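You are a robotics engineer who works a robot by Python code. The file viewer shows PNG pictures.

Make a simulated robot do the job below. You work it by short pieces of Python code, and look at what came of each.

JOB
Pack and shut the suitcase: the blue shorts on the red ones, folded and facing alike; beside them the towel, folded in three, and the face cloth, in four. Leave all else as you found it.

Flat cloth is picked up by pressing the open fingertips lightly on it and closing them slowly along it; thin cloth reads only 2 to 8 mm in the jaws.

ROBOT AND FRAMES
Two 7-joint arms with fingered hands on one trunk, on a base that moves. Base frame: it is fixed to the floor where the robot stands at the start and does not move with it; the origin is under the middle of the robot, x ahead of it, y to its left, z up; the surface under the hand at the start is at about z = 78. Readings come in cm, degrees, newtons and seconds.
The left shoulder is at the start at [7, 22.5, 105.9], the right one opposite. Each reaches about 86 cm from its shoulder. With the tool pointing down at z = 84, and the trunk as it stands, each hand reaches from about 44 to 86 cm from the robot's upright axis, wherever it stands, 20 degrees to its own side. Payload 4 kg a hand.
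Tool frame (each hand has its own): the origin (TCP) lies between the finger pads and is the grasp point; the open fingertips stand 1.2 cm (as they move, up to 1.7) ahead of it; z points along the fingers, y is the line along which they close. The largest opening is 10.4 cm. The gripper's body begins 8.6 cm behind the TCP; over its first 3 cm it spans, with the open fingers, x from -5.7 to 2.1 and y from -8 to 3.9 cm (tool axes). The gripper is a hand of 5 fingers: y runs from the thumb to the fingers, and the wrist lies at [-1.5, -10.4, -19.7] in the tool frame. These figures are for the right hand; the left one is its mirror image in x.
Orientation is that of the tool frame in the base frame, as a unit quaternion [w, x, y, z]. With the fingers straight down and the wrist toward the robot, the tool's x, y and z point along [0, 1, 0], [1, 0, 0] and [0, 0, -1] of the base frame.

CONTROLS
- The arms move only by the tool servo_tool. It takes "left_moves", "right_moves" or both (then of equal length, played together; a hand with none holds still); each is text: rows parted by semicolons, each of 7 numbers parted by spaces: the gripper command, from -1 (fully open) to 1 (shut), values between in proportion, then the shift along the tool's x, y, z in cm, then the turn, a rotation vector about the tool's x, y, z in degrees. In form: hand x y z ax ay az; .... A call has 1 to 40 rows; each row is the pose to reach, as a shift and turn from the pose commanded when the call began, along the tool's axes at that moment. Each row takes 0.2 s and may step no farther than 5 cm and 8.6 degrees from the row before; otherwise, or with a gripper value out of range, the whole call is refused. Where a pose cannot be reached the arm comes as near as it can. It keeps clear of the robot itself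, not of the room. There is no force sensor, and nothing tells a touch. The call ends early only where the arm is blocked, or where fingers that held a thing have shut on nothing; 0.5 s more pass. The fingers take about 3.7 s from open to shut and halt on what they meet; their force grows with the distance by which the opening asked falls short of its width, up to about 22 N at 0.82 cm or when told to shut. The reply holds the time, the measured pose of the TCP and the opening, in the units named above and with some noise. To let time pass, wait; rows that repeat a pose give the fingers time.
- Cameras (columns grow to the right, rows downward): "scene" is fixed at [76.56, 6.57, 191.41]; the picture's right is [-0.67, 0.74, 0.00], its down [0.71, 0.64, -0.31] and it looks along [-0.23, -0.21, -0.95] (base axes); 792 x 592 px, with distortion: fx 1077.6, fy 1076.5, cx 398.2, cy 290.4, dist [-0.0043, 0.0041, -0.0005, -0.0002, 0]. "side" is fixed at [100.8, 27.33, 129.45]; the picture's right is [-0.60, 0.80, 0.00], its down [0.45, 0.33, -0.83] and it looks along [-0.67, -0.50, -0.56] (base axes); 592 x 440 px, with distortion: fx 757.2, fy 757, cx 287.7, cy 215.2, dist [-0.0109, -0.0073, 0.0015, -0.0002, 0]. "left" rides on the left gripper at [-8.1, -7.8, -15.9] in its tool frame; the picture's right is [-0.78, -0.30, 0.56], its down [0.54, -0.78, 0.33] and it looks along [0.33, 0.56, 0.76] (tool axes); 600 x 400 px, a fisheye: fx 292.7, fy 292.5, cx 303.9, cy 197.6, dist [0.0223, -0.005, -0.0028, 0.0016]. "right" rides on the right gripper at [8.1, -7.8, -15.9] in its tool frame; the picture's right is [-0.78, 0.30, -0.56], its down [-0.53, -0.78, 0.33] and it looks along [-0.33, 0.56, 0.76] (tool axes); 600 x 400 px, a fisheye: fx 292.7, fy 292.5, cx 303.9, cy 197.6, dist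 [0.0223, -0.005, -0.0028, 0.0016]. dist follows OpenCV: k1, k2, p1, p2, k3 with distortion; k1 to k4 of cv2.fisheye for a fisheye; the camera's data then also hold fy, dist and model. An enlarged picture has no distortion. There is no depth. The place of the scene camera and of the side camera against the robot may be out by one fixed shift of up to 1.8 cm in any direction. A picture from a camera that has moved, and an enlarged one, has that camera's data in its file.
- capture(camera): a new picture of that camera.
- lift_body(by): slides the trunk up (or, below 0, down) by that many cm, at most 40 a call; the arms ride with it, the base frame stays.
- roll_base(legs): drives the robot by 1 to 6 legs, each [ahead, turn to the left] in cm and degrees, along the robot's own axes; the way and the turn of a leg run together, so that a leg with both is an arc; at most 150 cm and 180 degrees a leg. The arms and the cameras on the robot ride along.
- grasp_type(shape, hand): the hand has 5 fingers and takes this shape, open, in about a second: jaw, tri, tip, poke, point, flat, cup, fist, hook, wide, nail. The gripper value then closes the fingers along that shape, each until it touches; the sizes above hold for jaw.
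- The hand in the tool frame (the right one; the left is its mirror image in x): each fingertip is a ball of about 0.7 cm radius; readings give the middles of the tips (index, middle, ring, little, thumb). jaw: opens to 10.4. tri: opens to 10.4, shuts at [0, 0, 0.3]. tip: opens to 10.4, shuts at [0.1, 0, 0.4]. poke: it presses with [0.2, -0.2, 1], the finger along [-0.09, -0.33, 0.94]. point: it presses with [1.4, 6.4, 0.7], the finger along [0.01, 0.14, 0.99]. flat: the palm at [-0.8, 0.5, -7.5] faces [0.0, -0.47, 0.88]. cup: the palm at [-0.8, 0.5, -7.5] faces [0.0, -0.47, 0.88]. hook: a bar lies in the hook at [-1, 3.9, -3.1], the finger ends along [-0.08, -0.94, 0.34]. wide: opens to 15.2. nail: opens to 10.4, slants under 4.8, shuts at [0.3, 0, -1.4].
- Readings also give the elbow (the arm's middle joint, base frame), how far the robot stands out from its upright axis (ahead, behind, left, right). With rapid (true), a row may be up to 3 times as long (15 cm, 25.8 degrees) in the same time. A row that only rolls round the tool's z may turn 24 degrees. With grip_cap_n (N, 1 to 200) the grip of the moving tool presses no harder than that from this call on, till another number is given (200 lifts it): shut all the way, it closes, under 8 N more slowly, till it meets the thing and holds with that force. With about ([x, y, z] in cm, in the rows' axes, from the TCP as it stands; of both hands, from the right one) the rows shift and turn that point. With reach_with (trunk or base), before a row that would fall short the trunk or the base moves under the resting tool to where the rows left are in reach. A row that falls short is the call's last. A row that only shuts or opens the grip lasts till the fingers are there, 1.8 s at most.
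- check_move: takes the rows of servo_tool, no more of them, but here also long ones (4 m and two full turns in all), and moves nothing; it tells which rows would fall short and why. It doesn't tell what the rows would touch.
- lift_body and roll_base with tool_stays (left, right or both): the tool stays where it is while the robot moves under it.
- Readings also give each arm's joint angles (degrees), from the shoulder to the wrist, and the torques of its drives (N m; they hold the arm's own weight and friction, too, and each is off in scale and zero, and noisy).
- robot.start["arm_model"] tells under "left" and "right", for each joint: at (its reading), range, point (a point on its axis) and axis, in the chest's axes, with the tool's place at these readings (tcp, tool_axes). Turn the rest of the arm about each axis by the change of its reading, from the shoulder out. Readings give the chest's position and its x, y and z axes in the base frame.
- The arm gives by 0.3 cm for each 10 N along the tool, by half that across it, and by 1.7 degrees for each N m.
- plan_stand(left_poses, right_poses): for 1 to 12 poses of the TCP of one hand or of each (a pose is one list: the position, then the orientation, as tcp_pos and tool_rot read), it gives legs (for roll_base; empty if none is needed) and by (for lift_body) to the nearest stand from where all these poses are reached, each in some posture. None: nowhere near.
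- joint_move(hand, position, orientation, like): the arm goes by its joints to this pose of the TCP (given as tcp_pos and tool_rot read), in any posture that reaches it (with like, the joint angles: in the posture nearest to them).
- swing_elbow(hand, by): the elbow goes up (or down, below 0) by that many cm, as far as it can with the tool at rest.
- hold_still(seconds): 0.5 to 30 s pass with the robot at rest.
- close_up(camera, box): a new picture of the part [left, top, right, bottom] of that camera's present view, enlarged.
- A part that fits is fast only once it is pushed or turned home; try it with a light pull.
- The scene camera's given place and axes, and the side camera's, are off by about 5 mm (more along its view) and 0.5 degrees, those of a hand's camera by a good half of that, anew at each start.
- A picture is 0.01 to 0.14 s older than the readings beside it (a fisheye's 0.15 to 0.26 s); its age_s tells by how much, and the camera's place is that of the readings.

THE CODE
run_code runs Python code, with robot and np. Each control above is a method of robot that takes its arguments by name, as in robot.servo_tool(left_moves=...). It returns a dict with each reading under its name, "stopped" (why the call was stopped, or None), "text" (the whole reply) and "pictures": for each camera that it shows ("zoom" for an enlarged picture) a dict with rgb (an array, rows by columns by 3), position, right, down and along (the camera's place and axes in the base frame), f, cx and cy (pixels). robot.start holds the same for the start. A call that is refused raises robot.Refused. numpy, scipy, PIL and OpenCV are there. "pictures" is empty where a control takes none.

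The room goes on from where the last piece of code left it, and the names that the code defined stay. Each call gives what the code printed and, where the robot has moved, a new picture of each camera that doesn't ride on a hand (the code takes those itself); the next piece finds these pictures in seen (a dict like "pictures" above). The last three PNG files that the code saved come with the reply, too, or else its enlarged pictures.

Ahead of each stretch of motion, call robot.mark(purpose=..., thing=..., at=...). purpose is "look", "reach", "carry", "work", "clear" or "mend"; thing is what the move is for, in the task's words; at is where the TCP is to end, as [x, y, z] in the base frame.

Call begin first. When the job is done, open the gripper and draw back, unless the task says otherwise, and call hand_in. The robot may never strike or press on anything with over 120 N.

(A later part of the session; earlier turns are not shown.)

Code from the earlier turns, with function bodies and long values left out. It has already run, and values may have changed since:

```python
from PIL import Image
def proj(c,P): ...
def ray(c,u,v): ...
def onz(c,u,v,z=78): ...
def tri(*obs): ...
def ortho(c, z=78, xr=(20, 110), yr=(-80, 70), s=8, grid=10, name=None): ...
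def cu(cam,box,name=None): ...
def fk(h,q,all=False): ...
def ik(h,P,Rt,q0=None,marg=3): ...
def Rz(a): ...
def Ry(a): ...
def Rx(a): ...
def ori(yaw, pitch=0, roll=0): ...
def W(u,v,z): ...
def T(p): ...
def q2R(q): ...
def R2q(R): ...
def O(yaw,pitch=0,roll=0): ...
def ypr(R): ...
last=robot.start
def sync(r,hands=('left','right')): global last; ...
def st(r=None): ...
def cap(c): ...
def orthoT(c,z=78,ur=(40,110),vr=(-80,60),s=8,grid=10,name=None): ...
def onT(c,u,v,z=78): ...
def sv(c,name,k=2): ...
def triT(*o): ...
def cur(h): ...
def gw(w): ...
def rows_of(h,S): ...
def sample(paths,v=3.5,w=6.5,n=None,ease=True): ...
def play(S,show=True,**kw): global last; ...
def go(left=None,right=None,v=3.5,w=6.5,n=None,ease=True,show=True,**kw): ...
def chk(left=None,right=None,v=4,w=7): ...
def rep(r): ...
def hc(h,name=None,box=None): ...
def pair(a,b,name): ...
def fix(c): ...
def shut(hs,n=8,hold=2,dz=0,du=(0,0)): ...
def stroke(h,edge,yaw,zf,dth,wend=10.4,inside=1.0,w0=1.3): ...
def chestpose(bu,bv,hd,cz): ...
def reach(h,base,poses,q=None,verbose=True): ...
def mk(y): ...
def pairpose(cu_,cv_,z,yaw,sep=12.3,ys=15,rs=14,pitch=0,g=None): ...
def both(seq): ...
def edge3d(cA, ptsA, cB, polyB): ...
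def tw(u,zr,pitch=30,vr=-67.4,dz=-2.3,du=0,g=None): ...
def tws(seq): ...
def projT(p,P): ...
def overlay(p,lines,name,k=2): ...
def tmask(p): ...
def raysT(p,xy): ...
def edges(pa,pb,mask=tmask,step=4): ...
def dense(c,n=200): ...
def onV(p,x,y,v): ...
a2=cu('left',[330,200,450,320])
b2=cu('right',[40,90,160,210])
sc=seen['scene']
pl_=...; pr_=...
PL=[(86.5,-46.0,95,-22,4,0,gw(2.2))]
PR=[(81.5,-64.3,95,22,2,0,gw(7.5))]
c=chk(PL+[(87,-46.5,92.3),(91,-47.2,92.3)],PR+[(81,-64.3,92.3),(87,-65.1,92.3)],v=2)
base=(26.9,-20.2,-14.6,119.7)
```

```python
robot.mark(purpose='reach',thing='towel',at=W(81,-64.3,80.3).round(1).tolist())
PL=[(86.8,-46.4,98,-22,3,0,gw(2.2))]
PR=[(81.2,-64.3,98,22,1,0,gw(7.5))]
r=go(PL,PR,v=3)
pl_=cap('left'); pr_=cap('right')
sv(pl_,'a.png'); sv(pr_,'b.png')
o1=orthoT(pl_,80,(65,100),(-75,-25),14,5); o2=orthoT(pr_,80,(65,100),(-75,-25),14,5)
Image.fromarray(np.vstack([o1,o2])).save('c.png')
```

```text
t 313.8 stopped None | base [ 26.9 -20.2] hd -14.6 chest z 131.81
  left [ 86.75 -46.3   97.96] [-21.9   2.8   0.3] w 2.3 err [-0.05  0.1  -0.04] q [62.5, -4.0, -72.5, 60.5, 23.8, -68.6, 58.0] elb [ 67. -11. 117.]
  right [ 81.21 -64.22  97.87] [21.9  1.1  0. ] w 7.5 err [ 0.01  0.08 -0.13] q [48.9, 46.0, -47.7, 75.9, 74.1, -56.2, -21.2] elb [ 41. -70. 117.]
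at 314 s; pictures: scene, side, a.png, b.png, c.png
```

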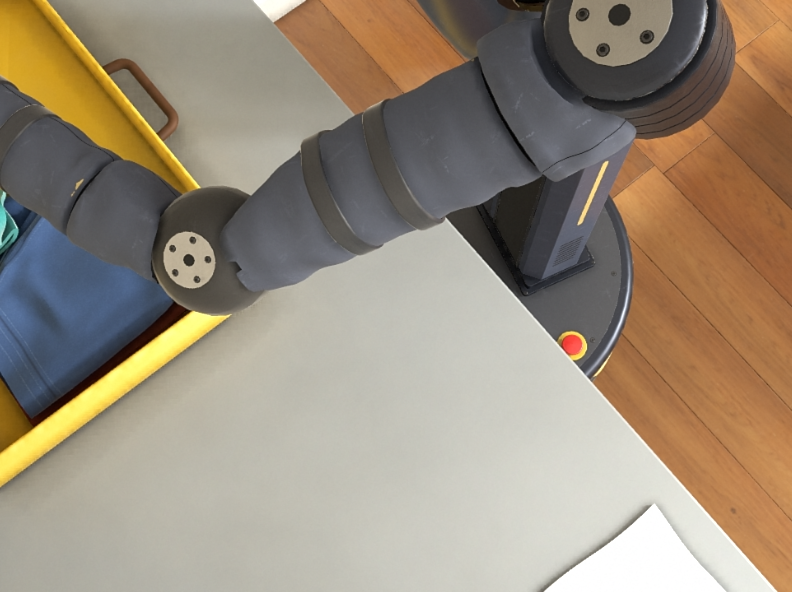

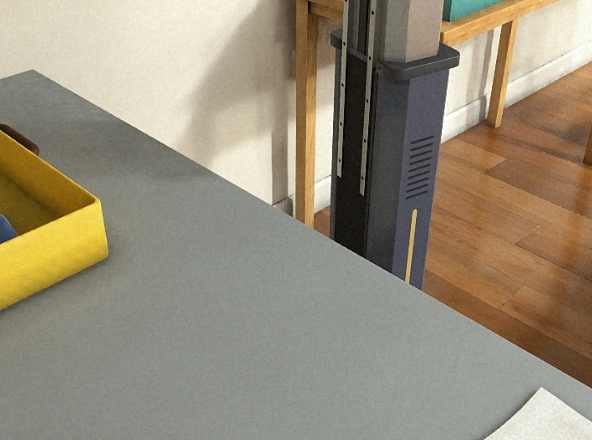

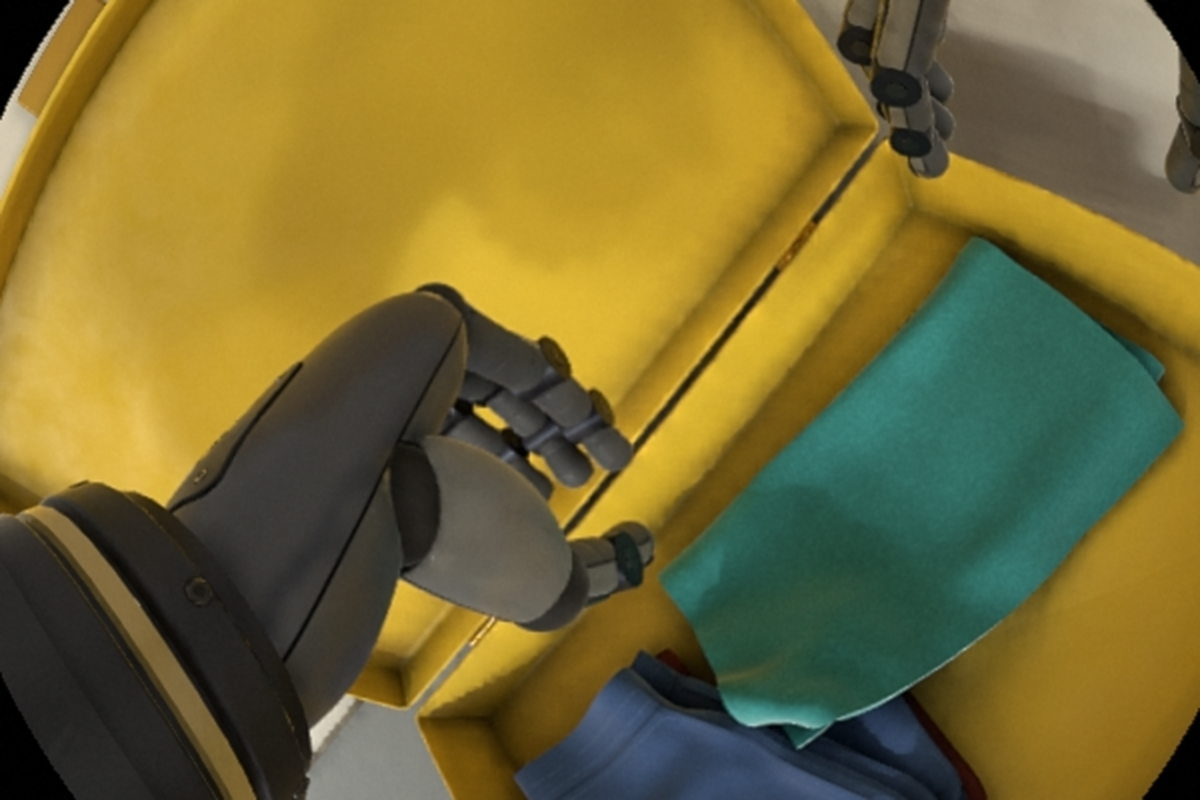

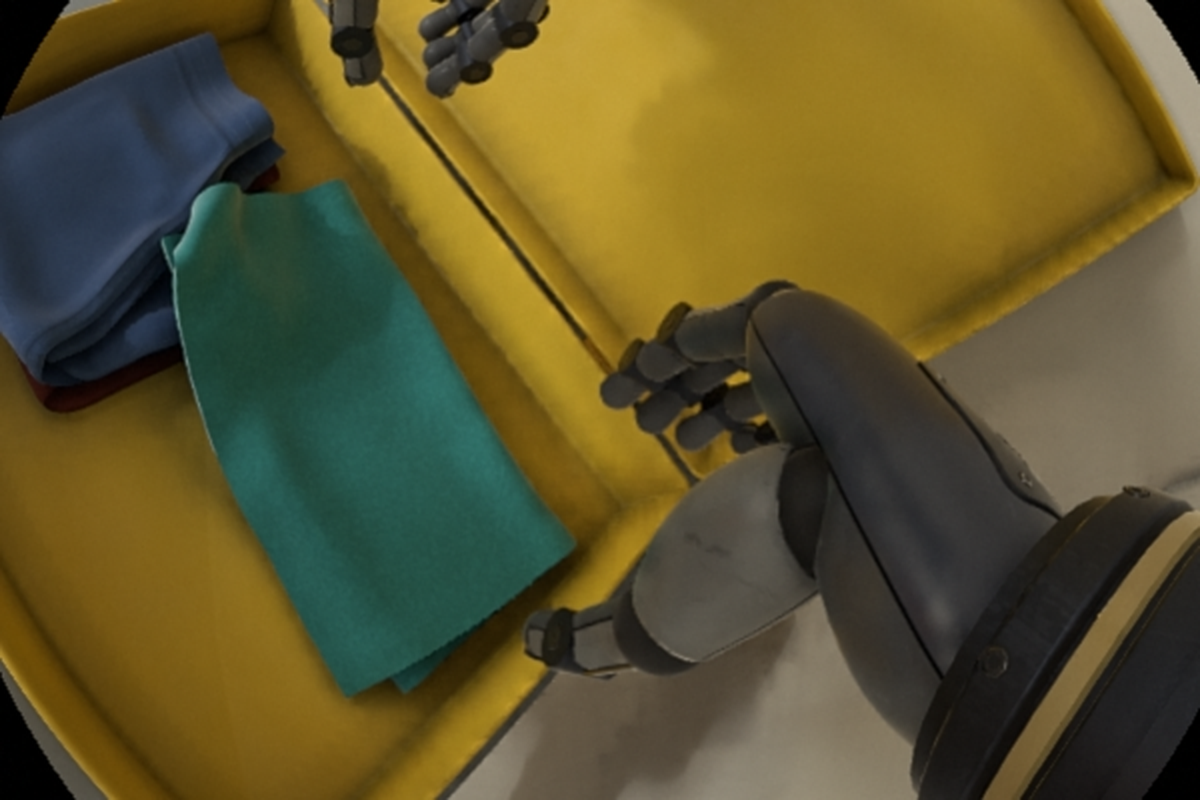

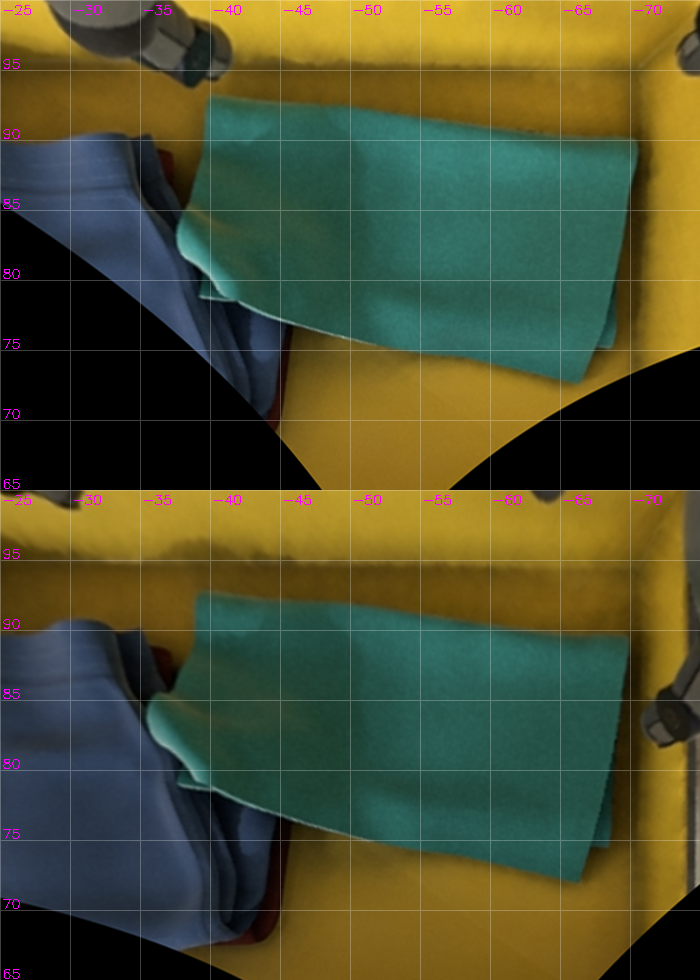

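```python
r=robot.lift_body(by=-12); sync(r)
r=go([(87.0,-47.0,82.3),(87.0,-47.0,80.35)],[(81.0,-64.0,82.3),(81.0,-64.0,80.3)],v=1.3)
robot.mark(purpose='carry',thing='towel',at=W(86.4,-64.7,80.3).round(1).tolist())
r=go([(88.5,-47.4,80.35)],[(83.6,-64.4,80.3)],v=0.8)
pl_=cap('left'); pr_=cap('right')
sv(pl_,'a.png'); sv(pr_,'b.png')
o1=orthoT(pl_,80,(65,100),(-75,-25),14,5); o2=orthoT(pr_,80,(65,100),(-75,-25),14,5)
Image.fromarray(np.vstack([o1,o2])).save('c.png')
```

```text
t 317.7 stopped None | base [ 26.9 -20.2] hd -14.6 chest z 119.78
  left [ 87.03 -47.08  80.6 ] [-21.9   3.    0.1] w 2.18 err [ 0.03 -0.08  0.25] q [64.9, -6.9, -86.0, 50.2, 29.9, -57.5, 64.8] elb [ 66. -13. 106.]
  right [ 80.98 -64.03  80.5 ] [21.9  1.2 -0.1] w 7.5 err [-0.02 -0.03  0.2 ] q [45.3, 43.5, -48.9, 70.9, 74.4, -50.4, -25.5] elb [ 41. -69. 103.]
t 319.2 stopped None | base [ 26.9 -20.2] hd -14.6 chest z 119.77
  left [ 88.4  -47.48  80.62] [-21.9   3.    0.1] w 2.28 err [-0.1  -0.08  0.27] q [65.4, -9.2, -85.0, 44.0, 31.5, -54.7, 61.6] elb [ 66. -14. 106.]
  right [ 83.49 -64.34  80.47] [22.   1.2 -0.1] w 7.36 err [-0.11  0.06  0.17] q [48.8, 38.9, -48.9, 62.7, 75.1, -51.4, -29.7] elb [ 43. -68. 103.]
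at 319 s; pictures: scene, side, a.png, b.png, c.png
```

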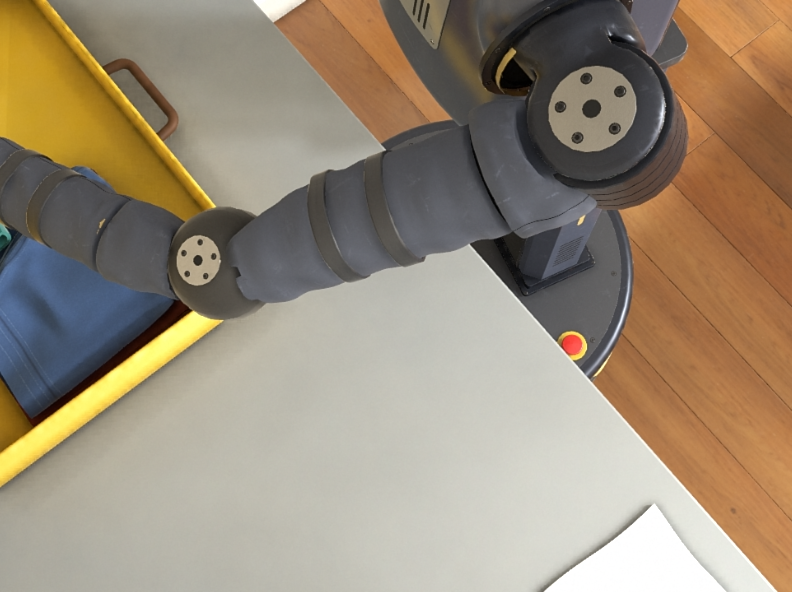

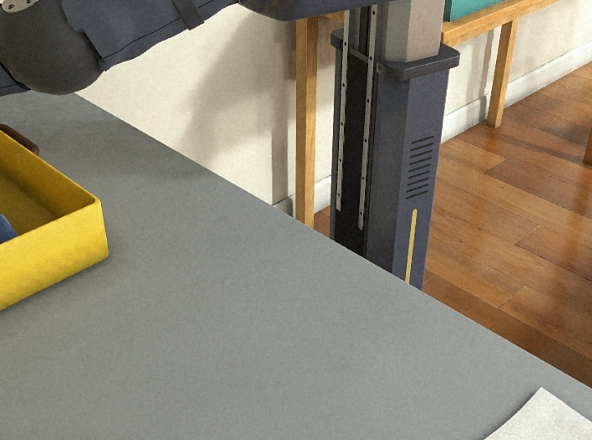

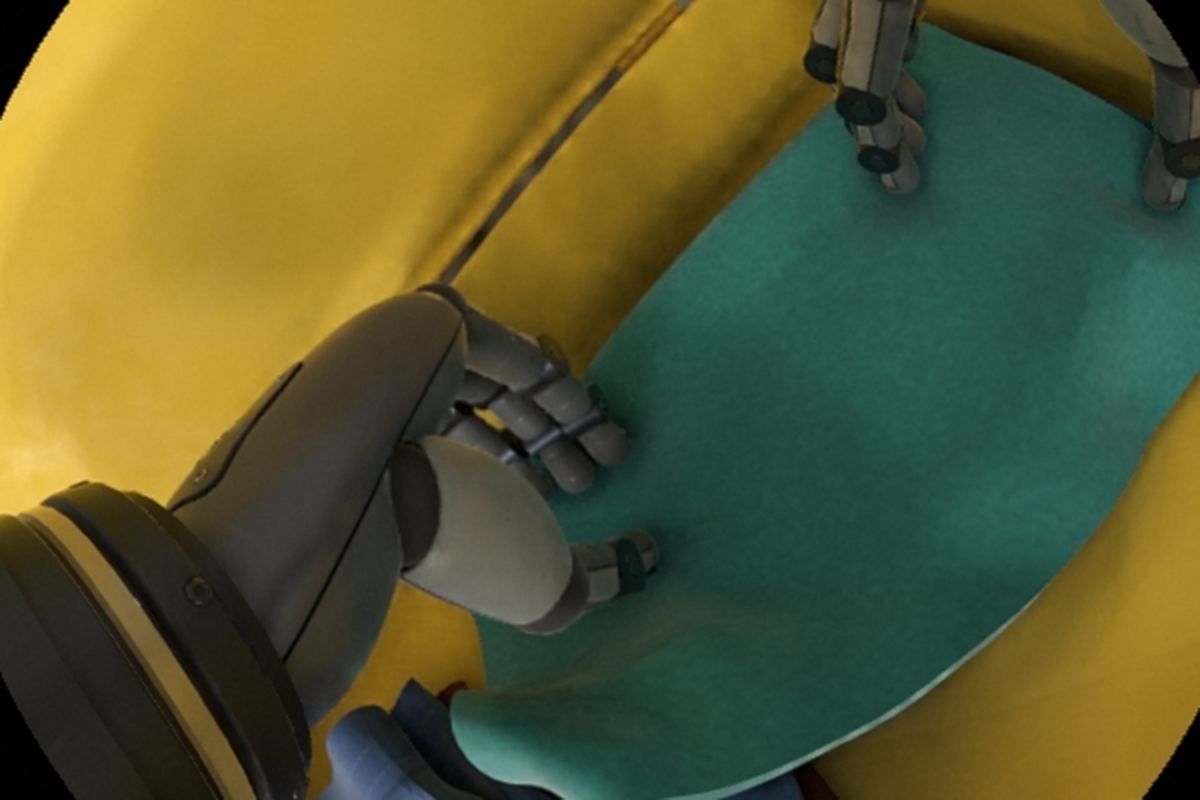

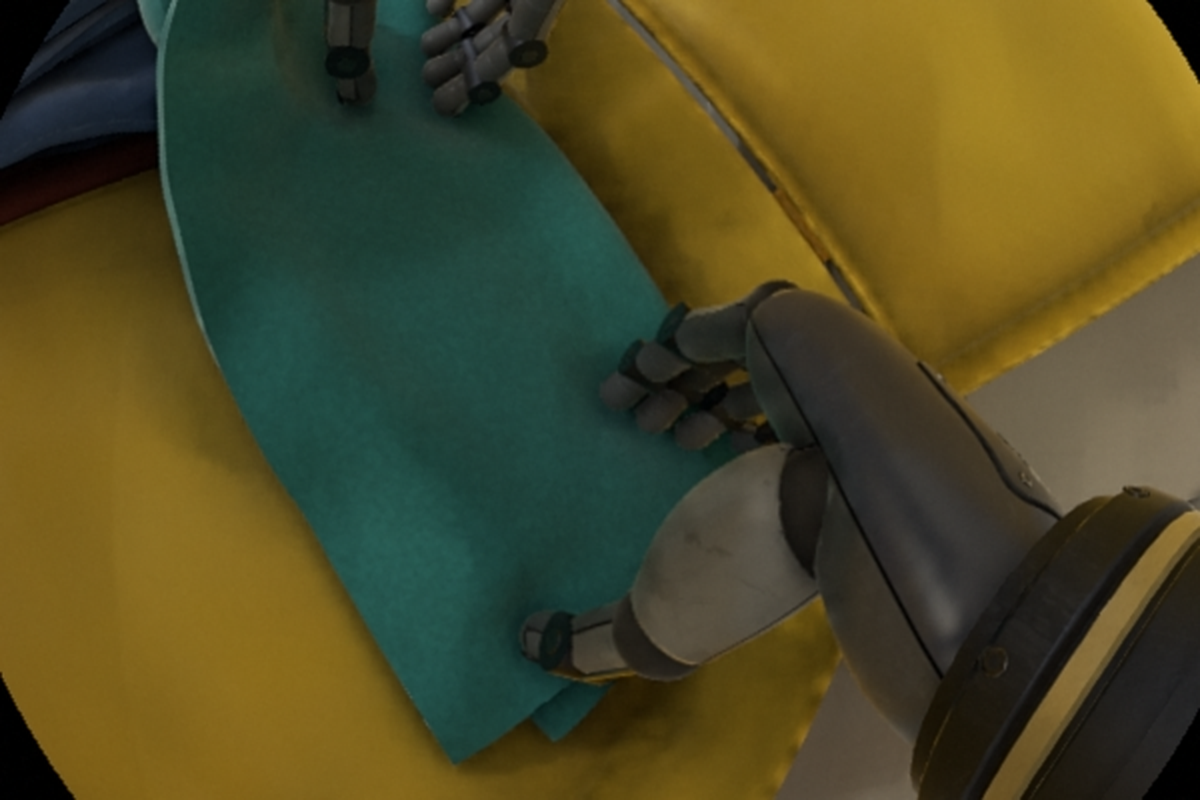

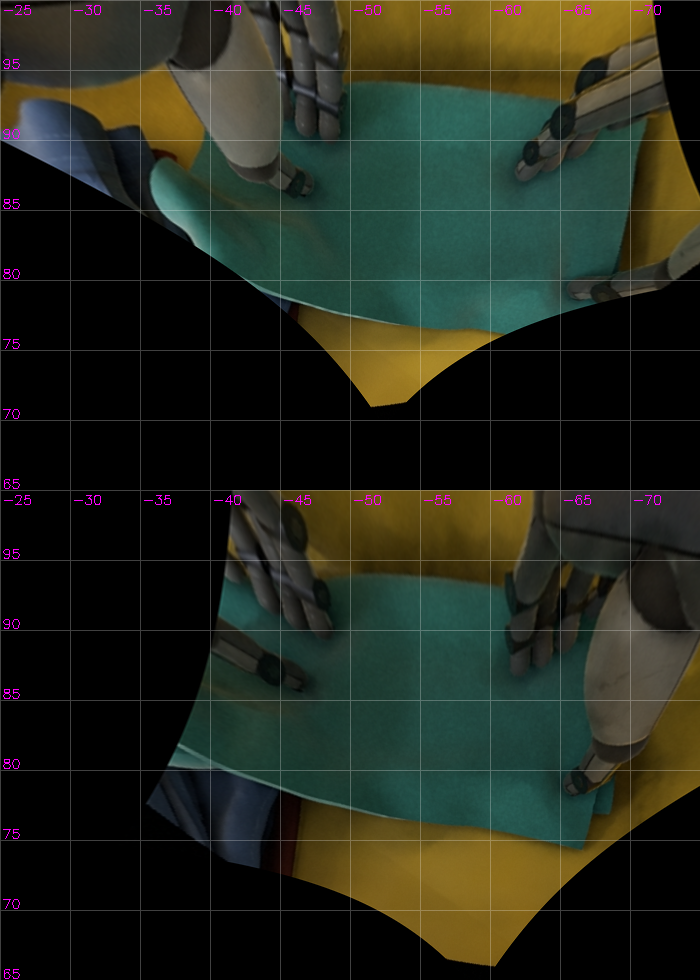

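```python
r=go([(90.4,-47.8,80.35)],[(86.8,-64.7,80.3)],v=0.9)
robot.mark(purpose='clear',thing='towel',at=W(83,-64,94).round(1).tolist())
r=go([(90.2,-47.8,83.5),(85,-45,93,-20,8)],[(86.7,-64.6,83.5),(82,-64.3,95,22,8)],v=3)
pl_=cap('left'); pr_=cap('right')
sv(pl_,'a.png'); sv(pr_,'b.png')
o1=orthoT(pl_,80,(65,100),(-75,-25),14,5); o2=orthoT(pr_,80,(65,100),(-75,-25),14,5)
Image.fromarray(np.vstack([o1,o2])).save('c.png')
```

```text
t 321.0 stopped None | base [ 26.9 -20.2] hd -14.6 chest z 119.77
  left [ 90.22 -47.86  80.61] [-21.9   3.    0.1] w 2.18 err [-0.18 -0.06  0.26] q [66.1, -13.0, -83.6, 34.3, 33.7, -50.4, 56.5] elb [ 65. -16. 107.]
  right [ 86.63 -64.62  80.47] [22.   1.1  0.1] w 6.12 err [-0.17  0.08  0.17] q [53.5, 32.6, -48.6, 51.0, 76.3, -52.2, -35.9] elb [ 47. -65. 104.]
t 322.9 stopped None | base [ 26.9 -20.2] hd -14.6 chest z 119.8
  left [ 85.05 -45.05  92.93] [-19.9   8.1  -0.1] w 2.24 err [ 0.05 -0.05 -0.07] q [75.5, 3.0, -86.1, 76.8, 32.3, -74.2, 74.3] elb [ 70.  -8. 112.]
  right [ 81.97 -64.25  94.94] [22.1  7.9  0.1] w 7.62 err [-0.03  0.05 -0.06] q [53.1, 50.2, -44.0, 82.4, 78.4, -58.6, -18.7] elb [ 40. -72. 108.]
at 323 s; pictures: scene, side, a.png, b.png, c.png
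```

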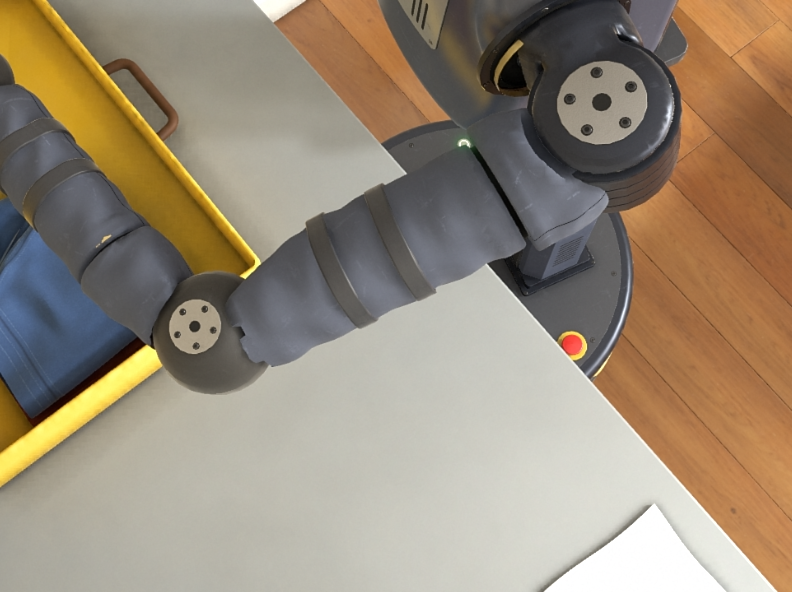

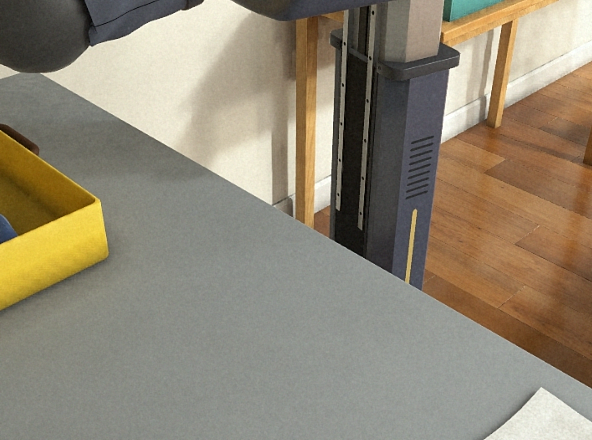

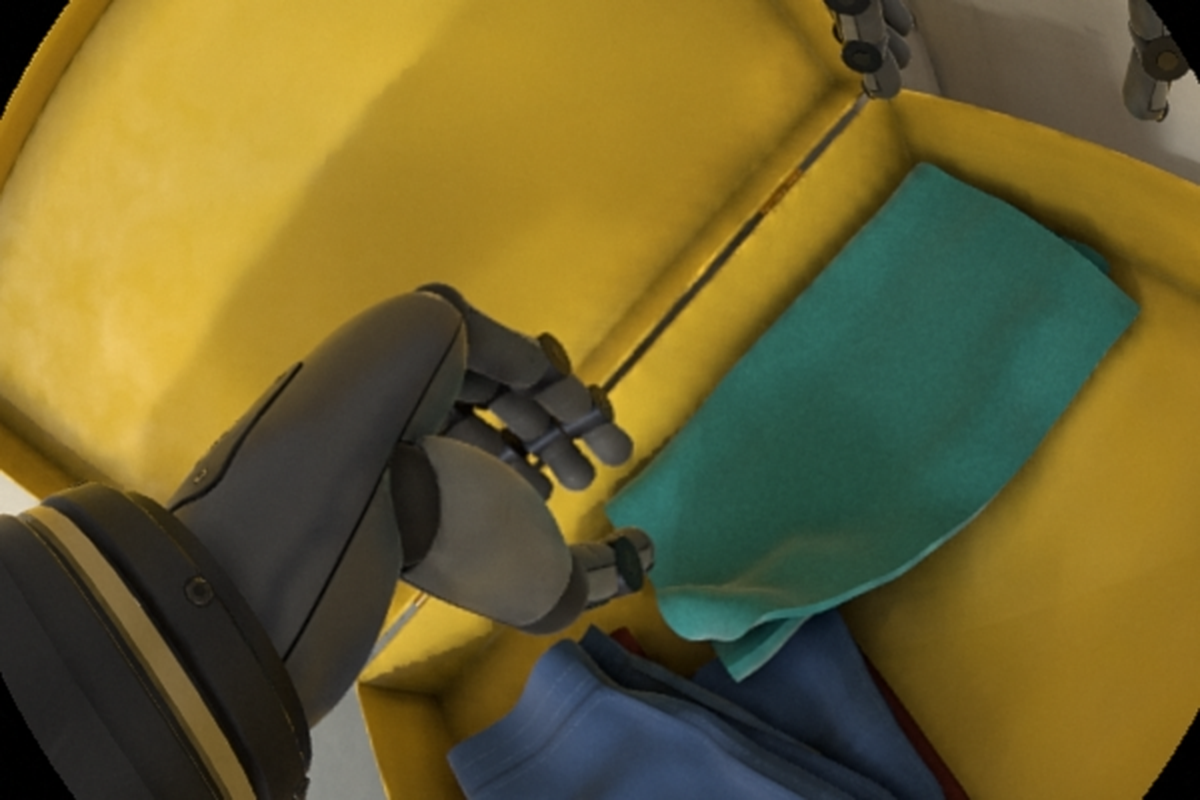

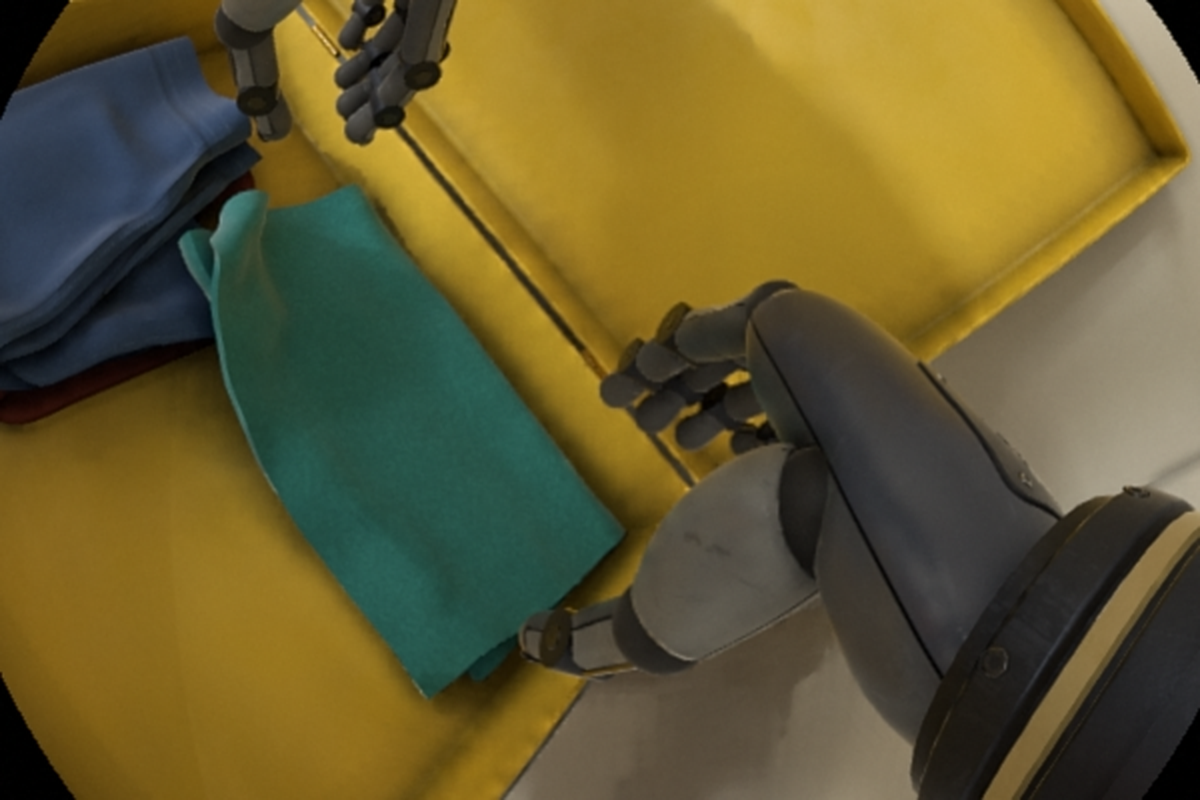

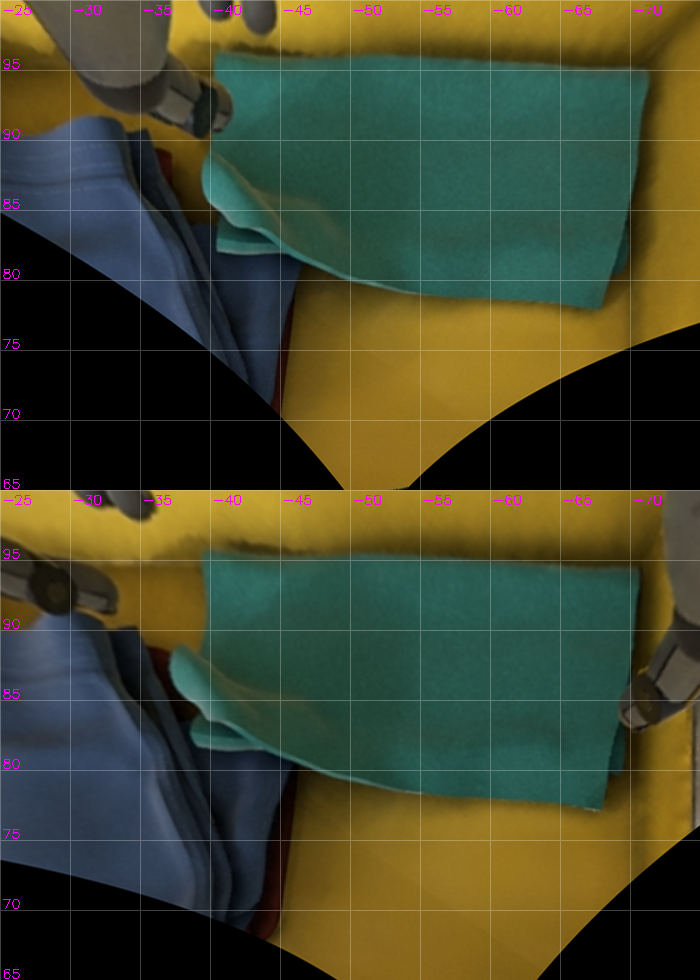

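```python
a2=cu('left',[310,260,430,360]); b2=cu('right',[70,70,170,170])
sv(a2,'a.png'); sv(b2,'b.png')
```

```text
at 323 s; pictures: a.png, b.png
```

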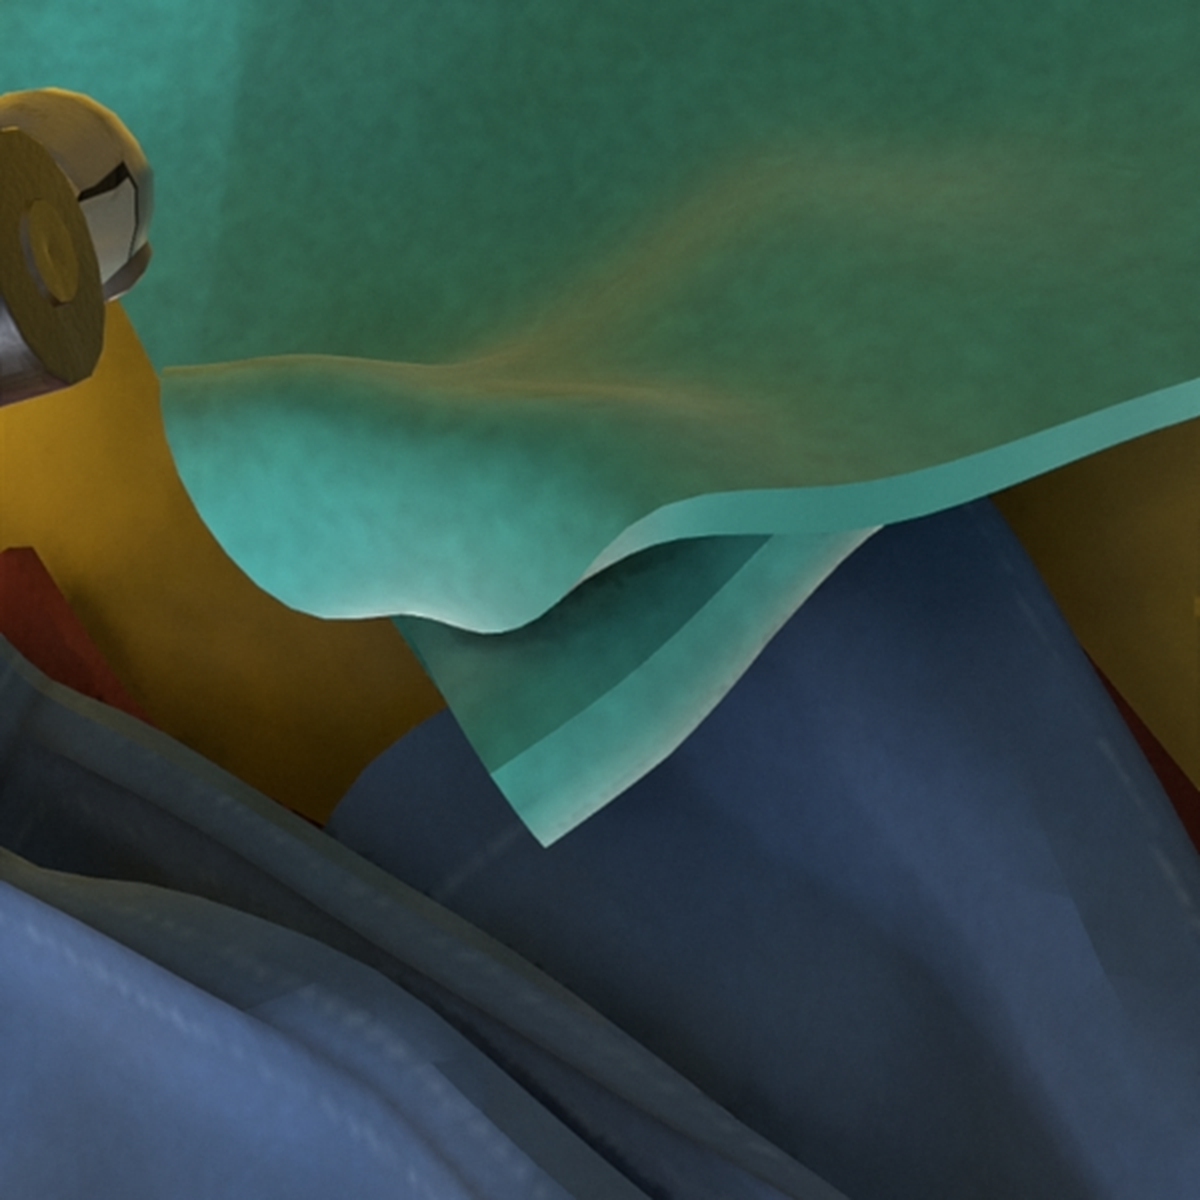

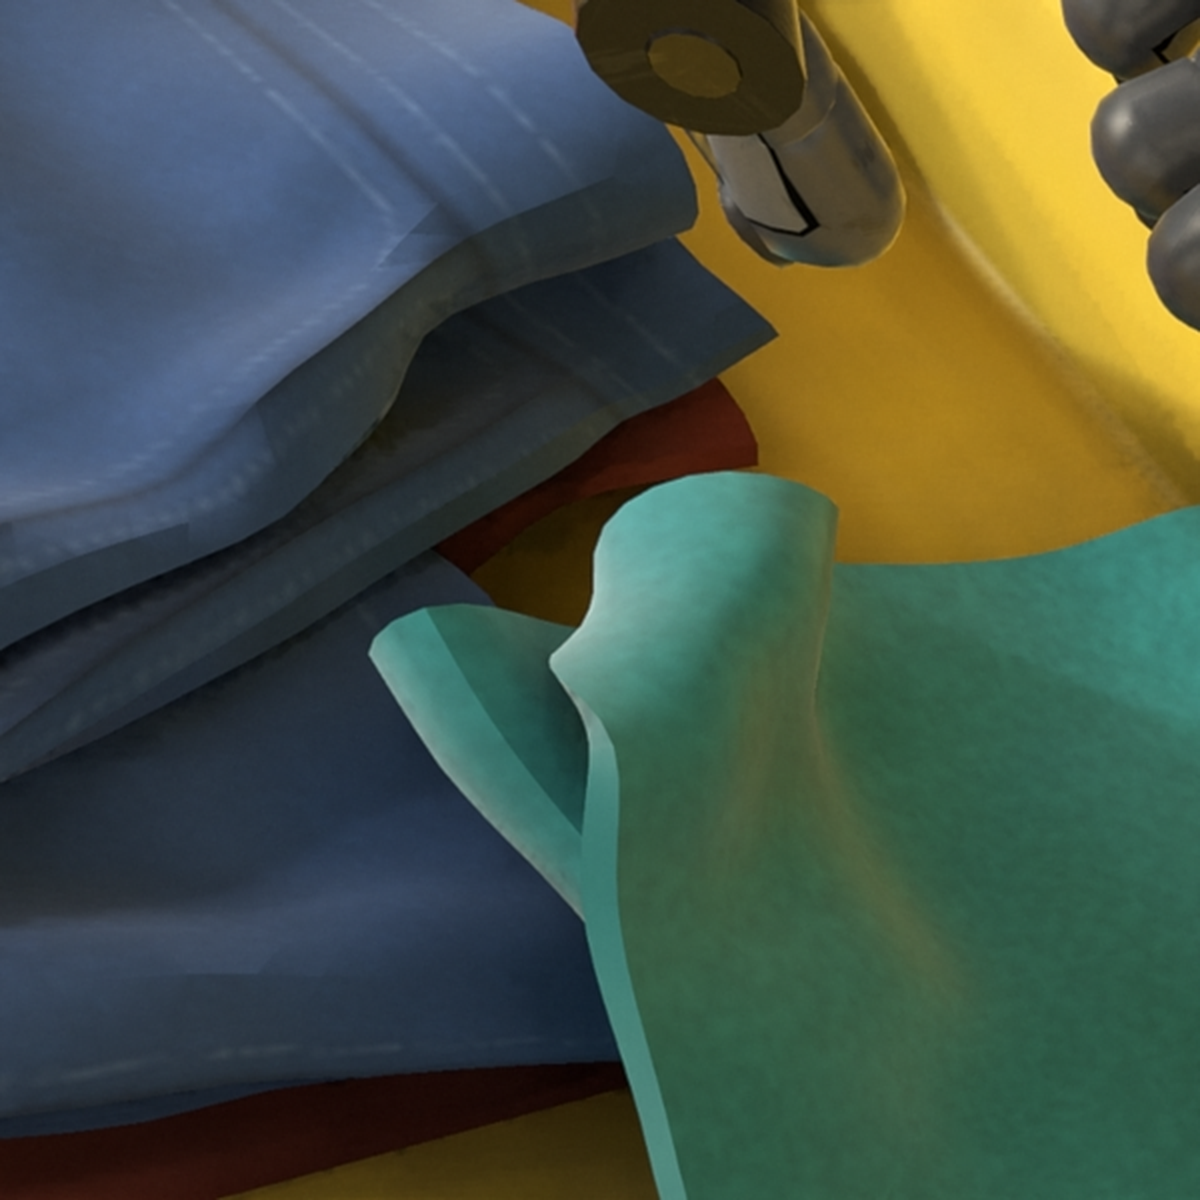

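```python
for hd in (62,70,78):
    base=(26.9,-20.2,hd,119.8); print('hd',hd)
    reach('left',base,[(46.2,37,92,86,0,0),(46.2,37,79.3,86,0,0),(46.2,37,91,86,35,0),(46.2,26,81.5,86,40,0),(56.7,30,88,0,0,0),(56.7,30,79.6,0,0,0),(56.7,30,100,0,0,0)])
    print(' right')
    reach('right',base,[(67.3,37,92,94,0,0),(67.3,37,79.3,94,0,0),(67.3,37,91,94,35,0),(67.3,26,81.5,94,40,0)])
print(last['text'][-900:])
```

```text
hd 62
   [46.2 37.  92.  86.   0.   0. ] e 0.0 [ 73.  26. -81.  96.  38. -93.  91.] elb [ 13.  28. 111.]
   [46.2 37.  79.3 86.   0.   0. ] e 0.0 [ 62.  23. -88.  85.  28. -81.  95.] elb [ 14.  26. 105.]
   [46.2 37.  91.  86.  35.   0. ] e 0.0 [  68.   22.  -98.  102.   -2. -104.  106.] elb [ 15.  27. 108.]
   [46.2 26.  81.5 86.  40.   0. ] e 0.0 [  45.   13.  -98.   97.  -29. -112.  106.] elb [16. 19. 96.]
   [56.7 30.  88.   0.   0.   0. ] e 0.0 [ 73.  21. -86.  80.  78. -48.  -4.] elb [ 16.  28. 111.]
   [56.7 30.  79.6  0.   0.   0. ] e 0.0 [ 66.  18. -89.  72.  76. -41. -10.] elb [ 17.  26. 107.]
   [ 56.7  30.  100.    0.    0.    0. ] e 0.0 [ 84.  22. -81.  84.  84. -59.  -1.] elb [ 15.  29. 117.]
 right
   [67.3 37.  92.  94.   0.   0. ] e 0.0 [ 64.  21. -56.  68.  55. -64.   5.] elb [ 72.  -4. 107.]
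   [67.3 37.  79.3 94.   0.   0. ] e 0.0 [ 56.  16. -59.  55.  53. -49.  -2.] elb [ 69.  -4. 103.]
   [67.3 37.  91.  94.  35.   0. ] e 0.0 [ 41.  29. -46.  85.  40. -26.   8.] elb [ 73. -14.  98.]
   [67.3 26.  81.5 94.  40.   0. ] e 0.0 [ 18.  38. -40.  93.  33.  -7.   7.] elb [ 72. -25.  95.]
hd 70
   [46.2 37.  92.  86.   0.   0. ] e 0.0 [ 74.  14. -83.  87.  37. -90.  87.] elb [ 13.  26. 111.]
   [46.2 37.  79.3 86.   0.   0. ] e 0.0 [ 64.  12. -89.  77.  28. -78.  91.] elb [ 14.  23. 105.]
   [46.2 37.  91.  86.  35.   0. ] e 0.0 [ 69.  12. -99.  95.  -2. -99. 105.] elb [ 14.  24. 108.]
   [46.2 26.  81.5 86.  40.   0. ] e 0.0 [  56.    3. -111.   92.  -15. -111.  115.] elb [ 18.  19. 101.]
   [56.7 30.  88.   0.   0.   0. ] e 0.0 [ 76.   9. -91.  70.  85. -46. -11.] elb [ 16.  25. 112.]
   [56.7 30.  79.6  0.   0.   0. ] e 0.0 [ 68.   6. -93.  61.  85. -40. -19.] elb [ 17.  23. 108.]
   [ 56.7  30.  100.    0.    0.    0. ] e 0.0 [ 87.  10. -86.  74.  91. -56.  -7.] elb [ 16.  26. 118.]
 right
   [67.3 37.  92.  94.   0.   0. ] e 0.0 [ 59.  33. -52.  78.  54. -65.  10.] elb [ 75.  -3. 106.]
   [67.3 37.  79.3 94.   0.   0. ] e 0.0 [ 50.  29. -55.  67.  51. -50.   5.] elb [ 72.  -4. 102.]
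   [67.3 37.  91.  94.  35.   0. ] e 0.0 [ 33.  39. -39.  92.  35. -26.  16.] elb [ 75. -13.  99.]
   [67.3 26.  81.5 94.  40.   0. ] e 0.0 [  5.  42. -27.  99.  25.  -7.  15.] elb [ 72. -25.  95.]
hd 78
   [46.2 37.  92.  86.   0.   0. ] e 0.0 [ 74.   3. -84.  78.  37. -87.  82.] elb [ 13.  22. 111.]
   [46.2 37.  79.3 86.   0.   0. ] e 0.0 [ 64.   0. -90.  67.  29. -74.  86.] elb [ 14.  20. 105.]
   [46.2 37.  91.  86.  35.   0. ] e 0.0 [  70.    2. -100.   88.   -1.  -93.  103.] elb [ 13.  21. 108.]
   [46.2 26.  81.5 86.  40.   0. ] e 0.0 [  56.   -5. -113.   86.  -15. -105.  114.] elb [ 16.  16. 101.]
   [56.7 30.  88.   0.   0.   0. ] e 0.0 [ 75.  -4. -88.  58.  88. -49. -21.] elb [ 17.  21. 111.]
   [56.7 30.  79.6  0.   0.   0. ] e 0.0 [ 66.  -8. -89.  47.  88. -44. -30.] elb [ 19.  19. 107.]
   [ 56.7  30.  100.    0.    0.    0. ] e 0.0 [ 86.  -3. -83.  63.  92. -59. -15.] elb [ 17.  23. 118.]
 right
   [67.3 37.  92.  94.   0.   0. ] e 0.0 [ 53.  46. -47.  87.  55. -66.  14.] elb [ 77.  -3. 106.]
   [67.3 37.  79.3 94.   0.   0. ] e 0.0 [ 44.  41. -50.  76.  50. -50.  10.] elb [ 74.  -4. 102.]
   [67.3 37.  91.  94.  35.   0. ] e 0.0 [ 22.  49. -29.  99.  30. -25.  24.] elb [ 76. -13. 100.]
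   [67.3 26.  81.5 94.  40.   0. ] e 0.0 [-10.  44. -12. 103.  18.  -5.  23.] elb [ 72. -25.  96.]
2, 74.3]
left_joint torques: [18.94, 0.61, 8.21, 1.14, -0.91, 0.32, 0.02]
left_elbow: [68.1, -18.7, 111.7]
right_tcp_pos: [71.31, -75.91, 94.94]
right_tool_rot: [0.042, 0.618, 0.783, 0.055]
right_gripper_width: 7.62
right_shape: jaw
right_fingertips: [[0.62, 4.5, 0.42], [-1.16, 4.39, 0.35], [-2.62, 4.53, -0.04], [-4.3, 4.52, -1.29], [-0.01, -4.66, 0.31]]
right_joint angles: [53.1, 50.2, -44.0, 82.4, 78.4, -58.6, -18.7]
right_joint torques: [17.93, 5.69, 5.46, 2.64, 0.56, 0.53, 0.15]
right_elbow: [28.5, -77.1, 107.6]
left joints allow a turn about the tool's z of: [110.0, -60.0]
right joints allow a turn about the tool's z of: [190.0, -80.0]
trunk travel left (down, up): [-69.3, 24.7]
robot x, y, heading: [23.57, -24.08, -23.3]
stands out: [72.0, 27.0, 31.0, 55.0]
chest position: [23.42, -23.86, 119.8]
chest axes: [[0.9197, -0.3926, -0.0001], [0.3926, 0.9197, 0.0002], [0.0, -0.0002, 1.0]]
at 323 s; pictures: none, as the robot has not moved
```

```python
robot.mark(purpose='reach',thing='face cloth',at=W(46.2,37,79.3).round(1).tolist())
PL=[(82.2,-22.2,99,9,5,0,gw(6.5))]; PR=[(81.7,-43.8,99,17,5,0,gw(6.5))]
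c=chk(PL,PR)
if 'every row' in c['text']:
    r=go(PL,PR,v=4)
    r=robot.roll_base(legs=[[0,76]]); sync(r); st(r); print(r['stopped'])
    pl_=cap('left'); pr_=cap('right')
    sv(pl_,'a.png'); sv(pr_,'b.png')
    o1=orthoT(pl_,78.4,(35,80),(10,60),14,5); o2=orthoT(pr_,78.4,(35,80),(10,60),14,5)
    Image.fromarray(np.hstack([o1,o2])).save('c.png')
```

```text
7 rows: every row is in reach
left fingertips at the last pose, as now bent (base frame): [[79.7, -35.0, 98.7], [79.7, -33.3, 98.7], [79.7, -31.7, 99.1], [79.8, -30.1, 100.3], [76.0, -34.4, 98.5]]
right fingertips at the last pose, as now bent (base frame): [[78.4, -54.4, 98.9], [78.6, -56.1, 98.9], [78.9, -57.7, 99.3], [79.0, -59.3, 100.6], [69.5, -56.3, 98.2]]
t 325.2 stopped None | base [ 26.9 -20.2] hd -14.6 chest z 119.8
  left [ 82.13 -22.27  98.91] [ 8.8  4.9 -0.2] w 6.32 err [-0.07 -0.07 -0.09] q [76.6, 31.8, -78.6, 114.0, 39.0, -105.2, 94.6] elb [ 71.   8. 114.]
  right [ 81.67 -43.81  98.89] [17.   4.9 -0.2] w 6.64 err [-0.03 -0.01 -0.11] q [59.5, 34.4, -52.7, 103.1, 51.3, -74.0, 23.5] elb [ 48. -67. 107.]
t 329.2 stopped None | base [ 26.8 -19.9] hd 64.1 chest z 119.8
  left [39.81 33.87 98.91] [88.   4.9  0. ] w 6.32 err [0. 0. 0.] q [76.6, 31.6, -78.5, 113.7, 39.0, -105.7, 94.8] elb [  8.  28. 113.]
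  right [60.83 29.15 98.9 ] [95.7  4.7 -0.2] w 6.66 err [0. 0. 0.] q [59.5, 34.3, -52.7, 103.0, 51.4, -74.2, 23.5] elb [ 76.  -9. 107.]
None
at 329 s; pictures: scene, side, a.png, b.png, c.png
```

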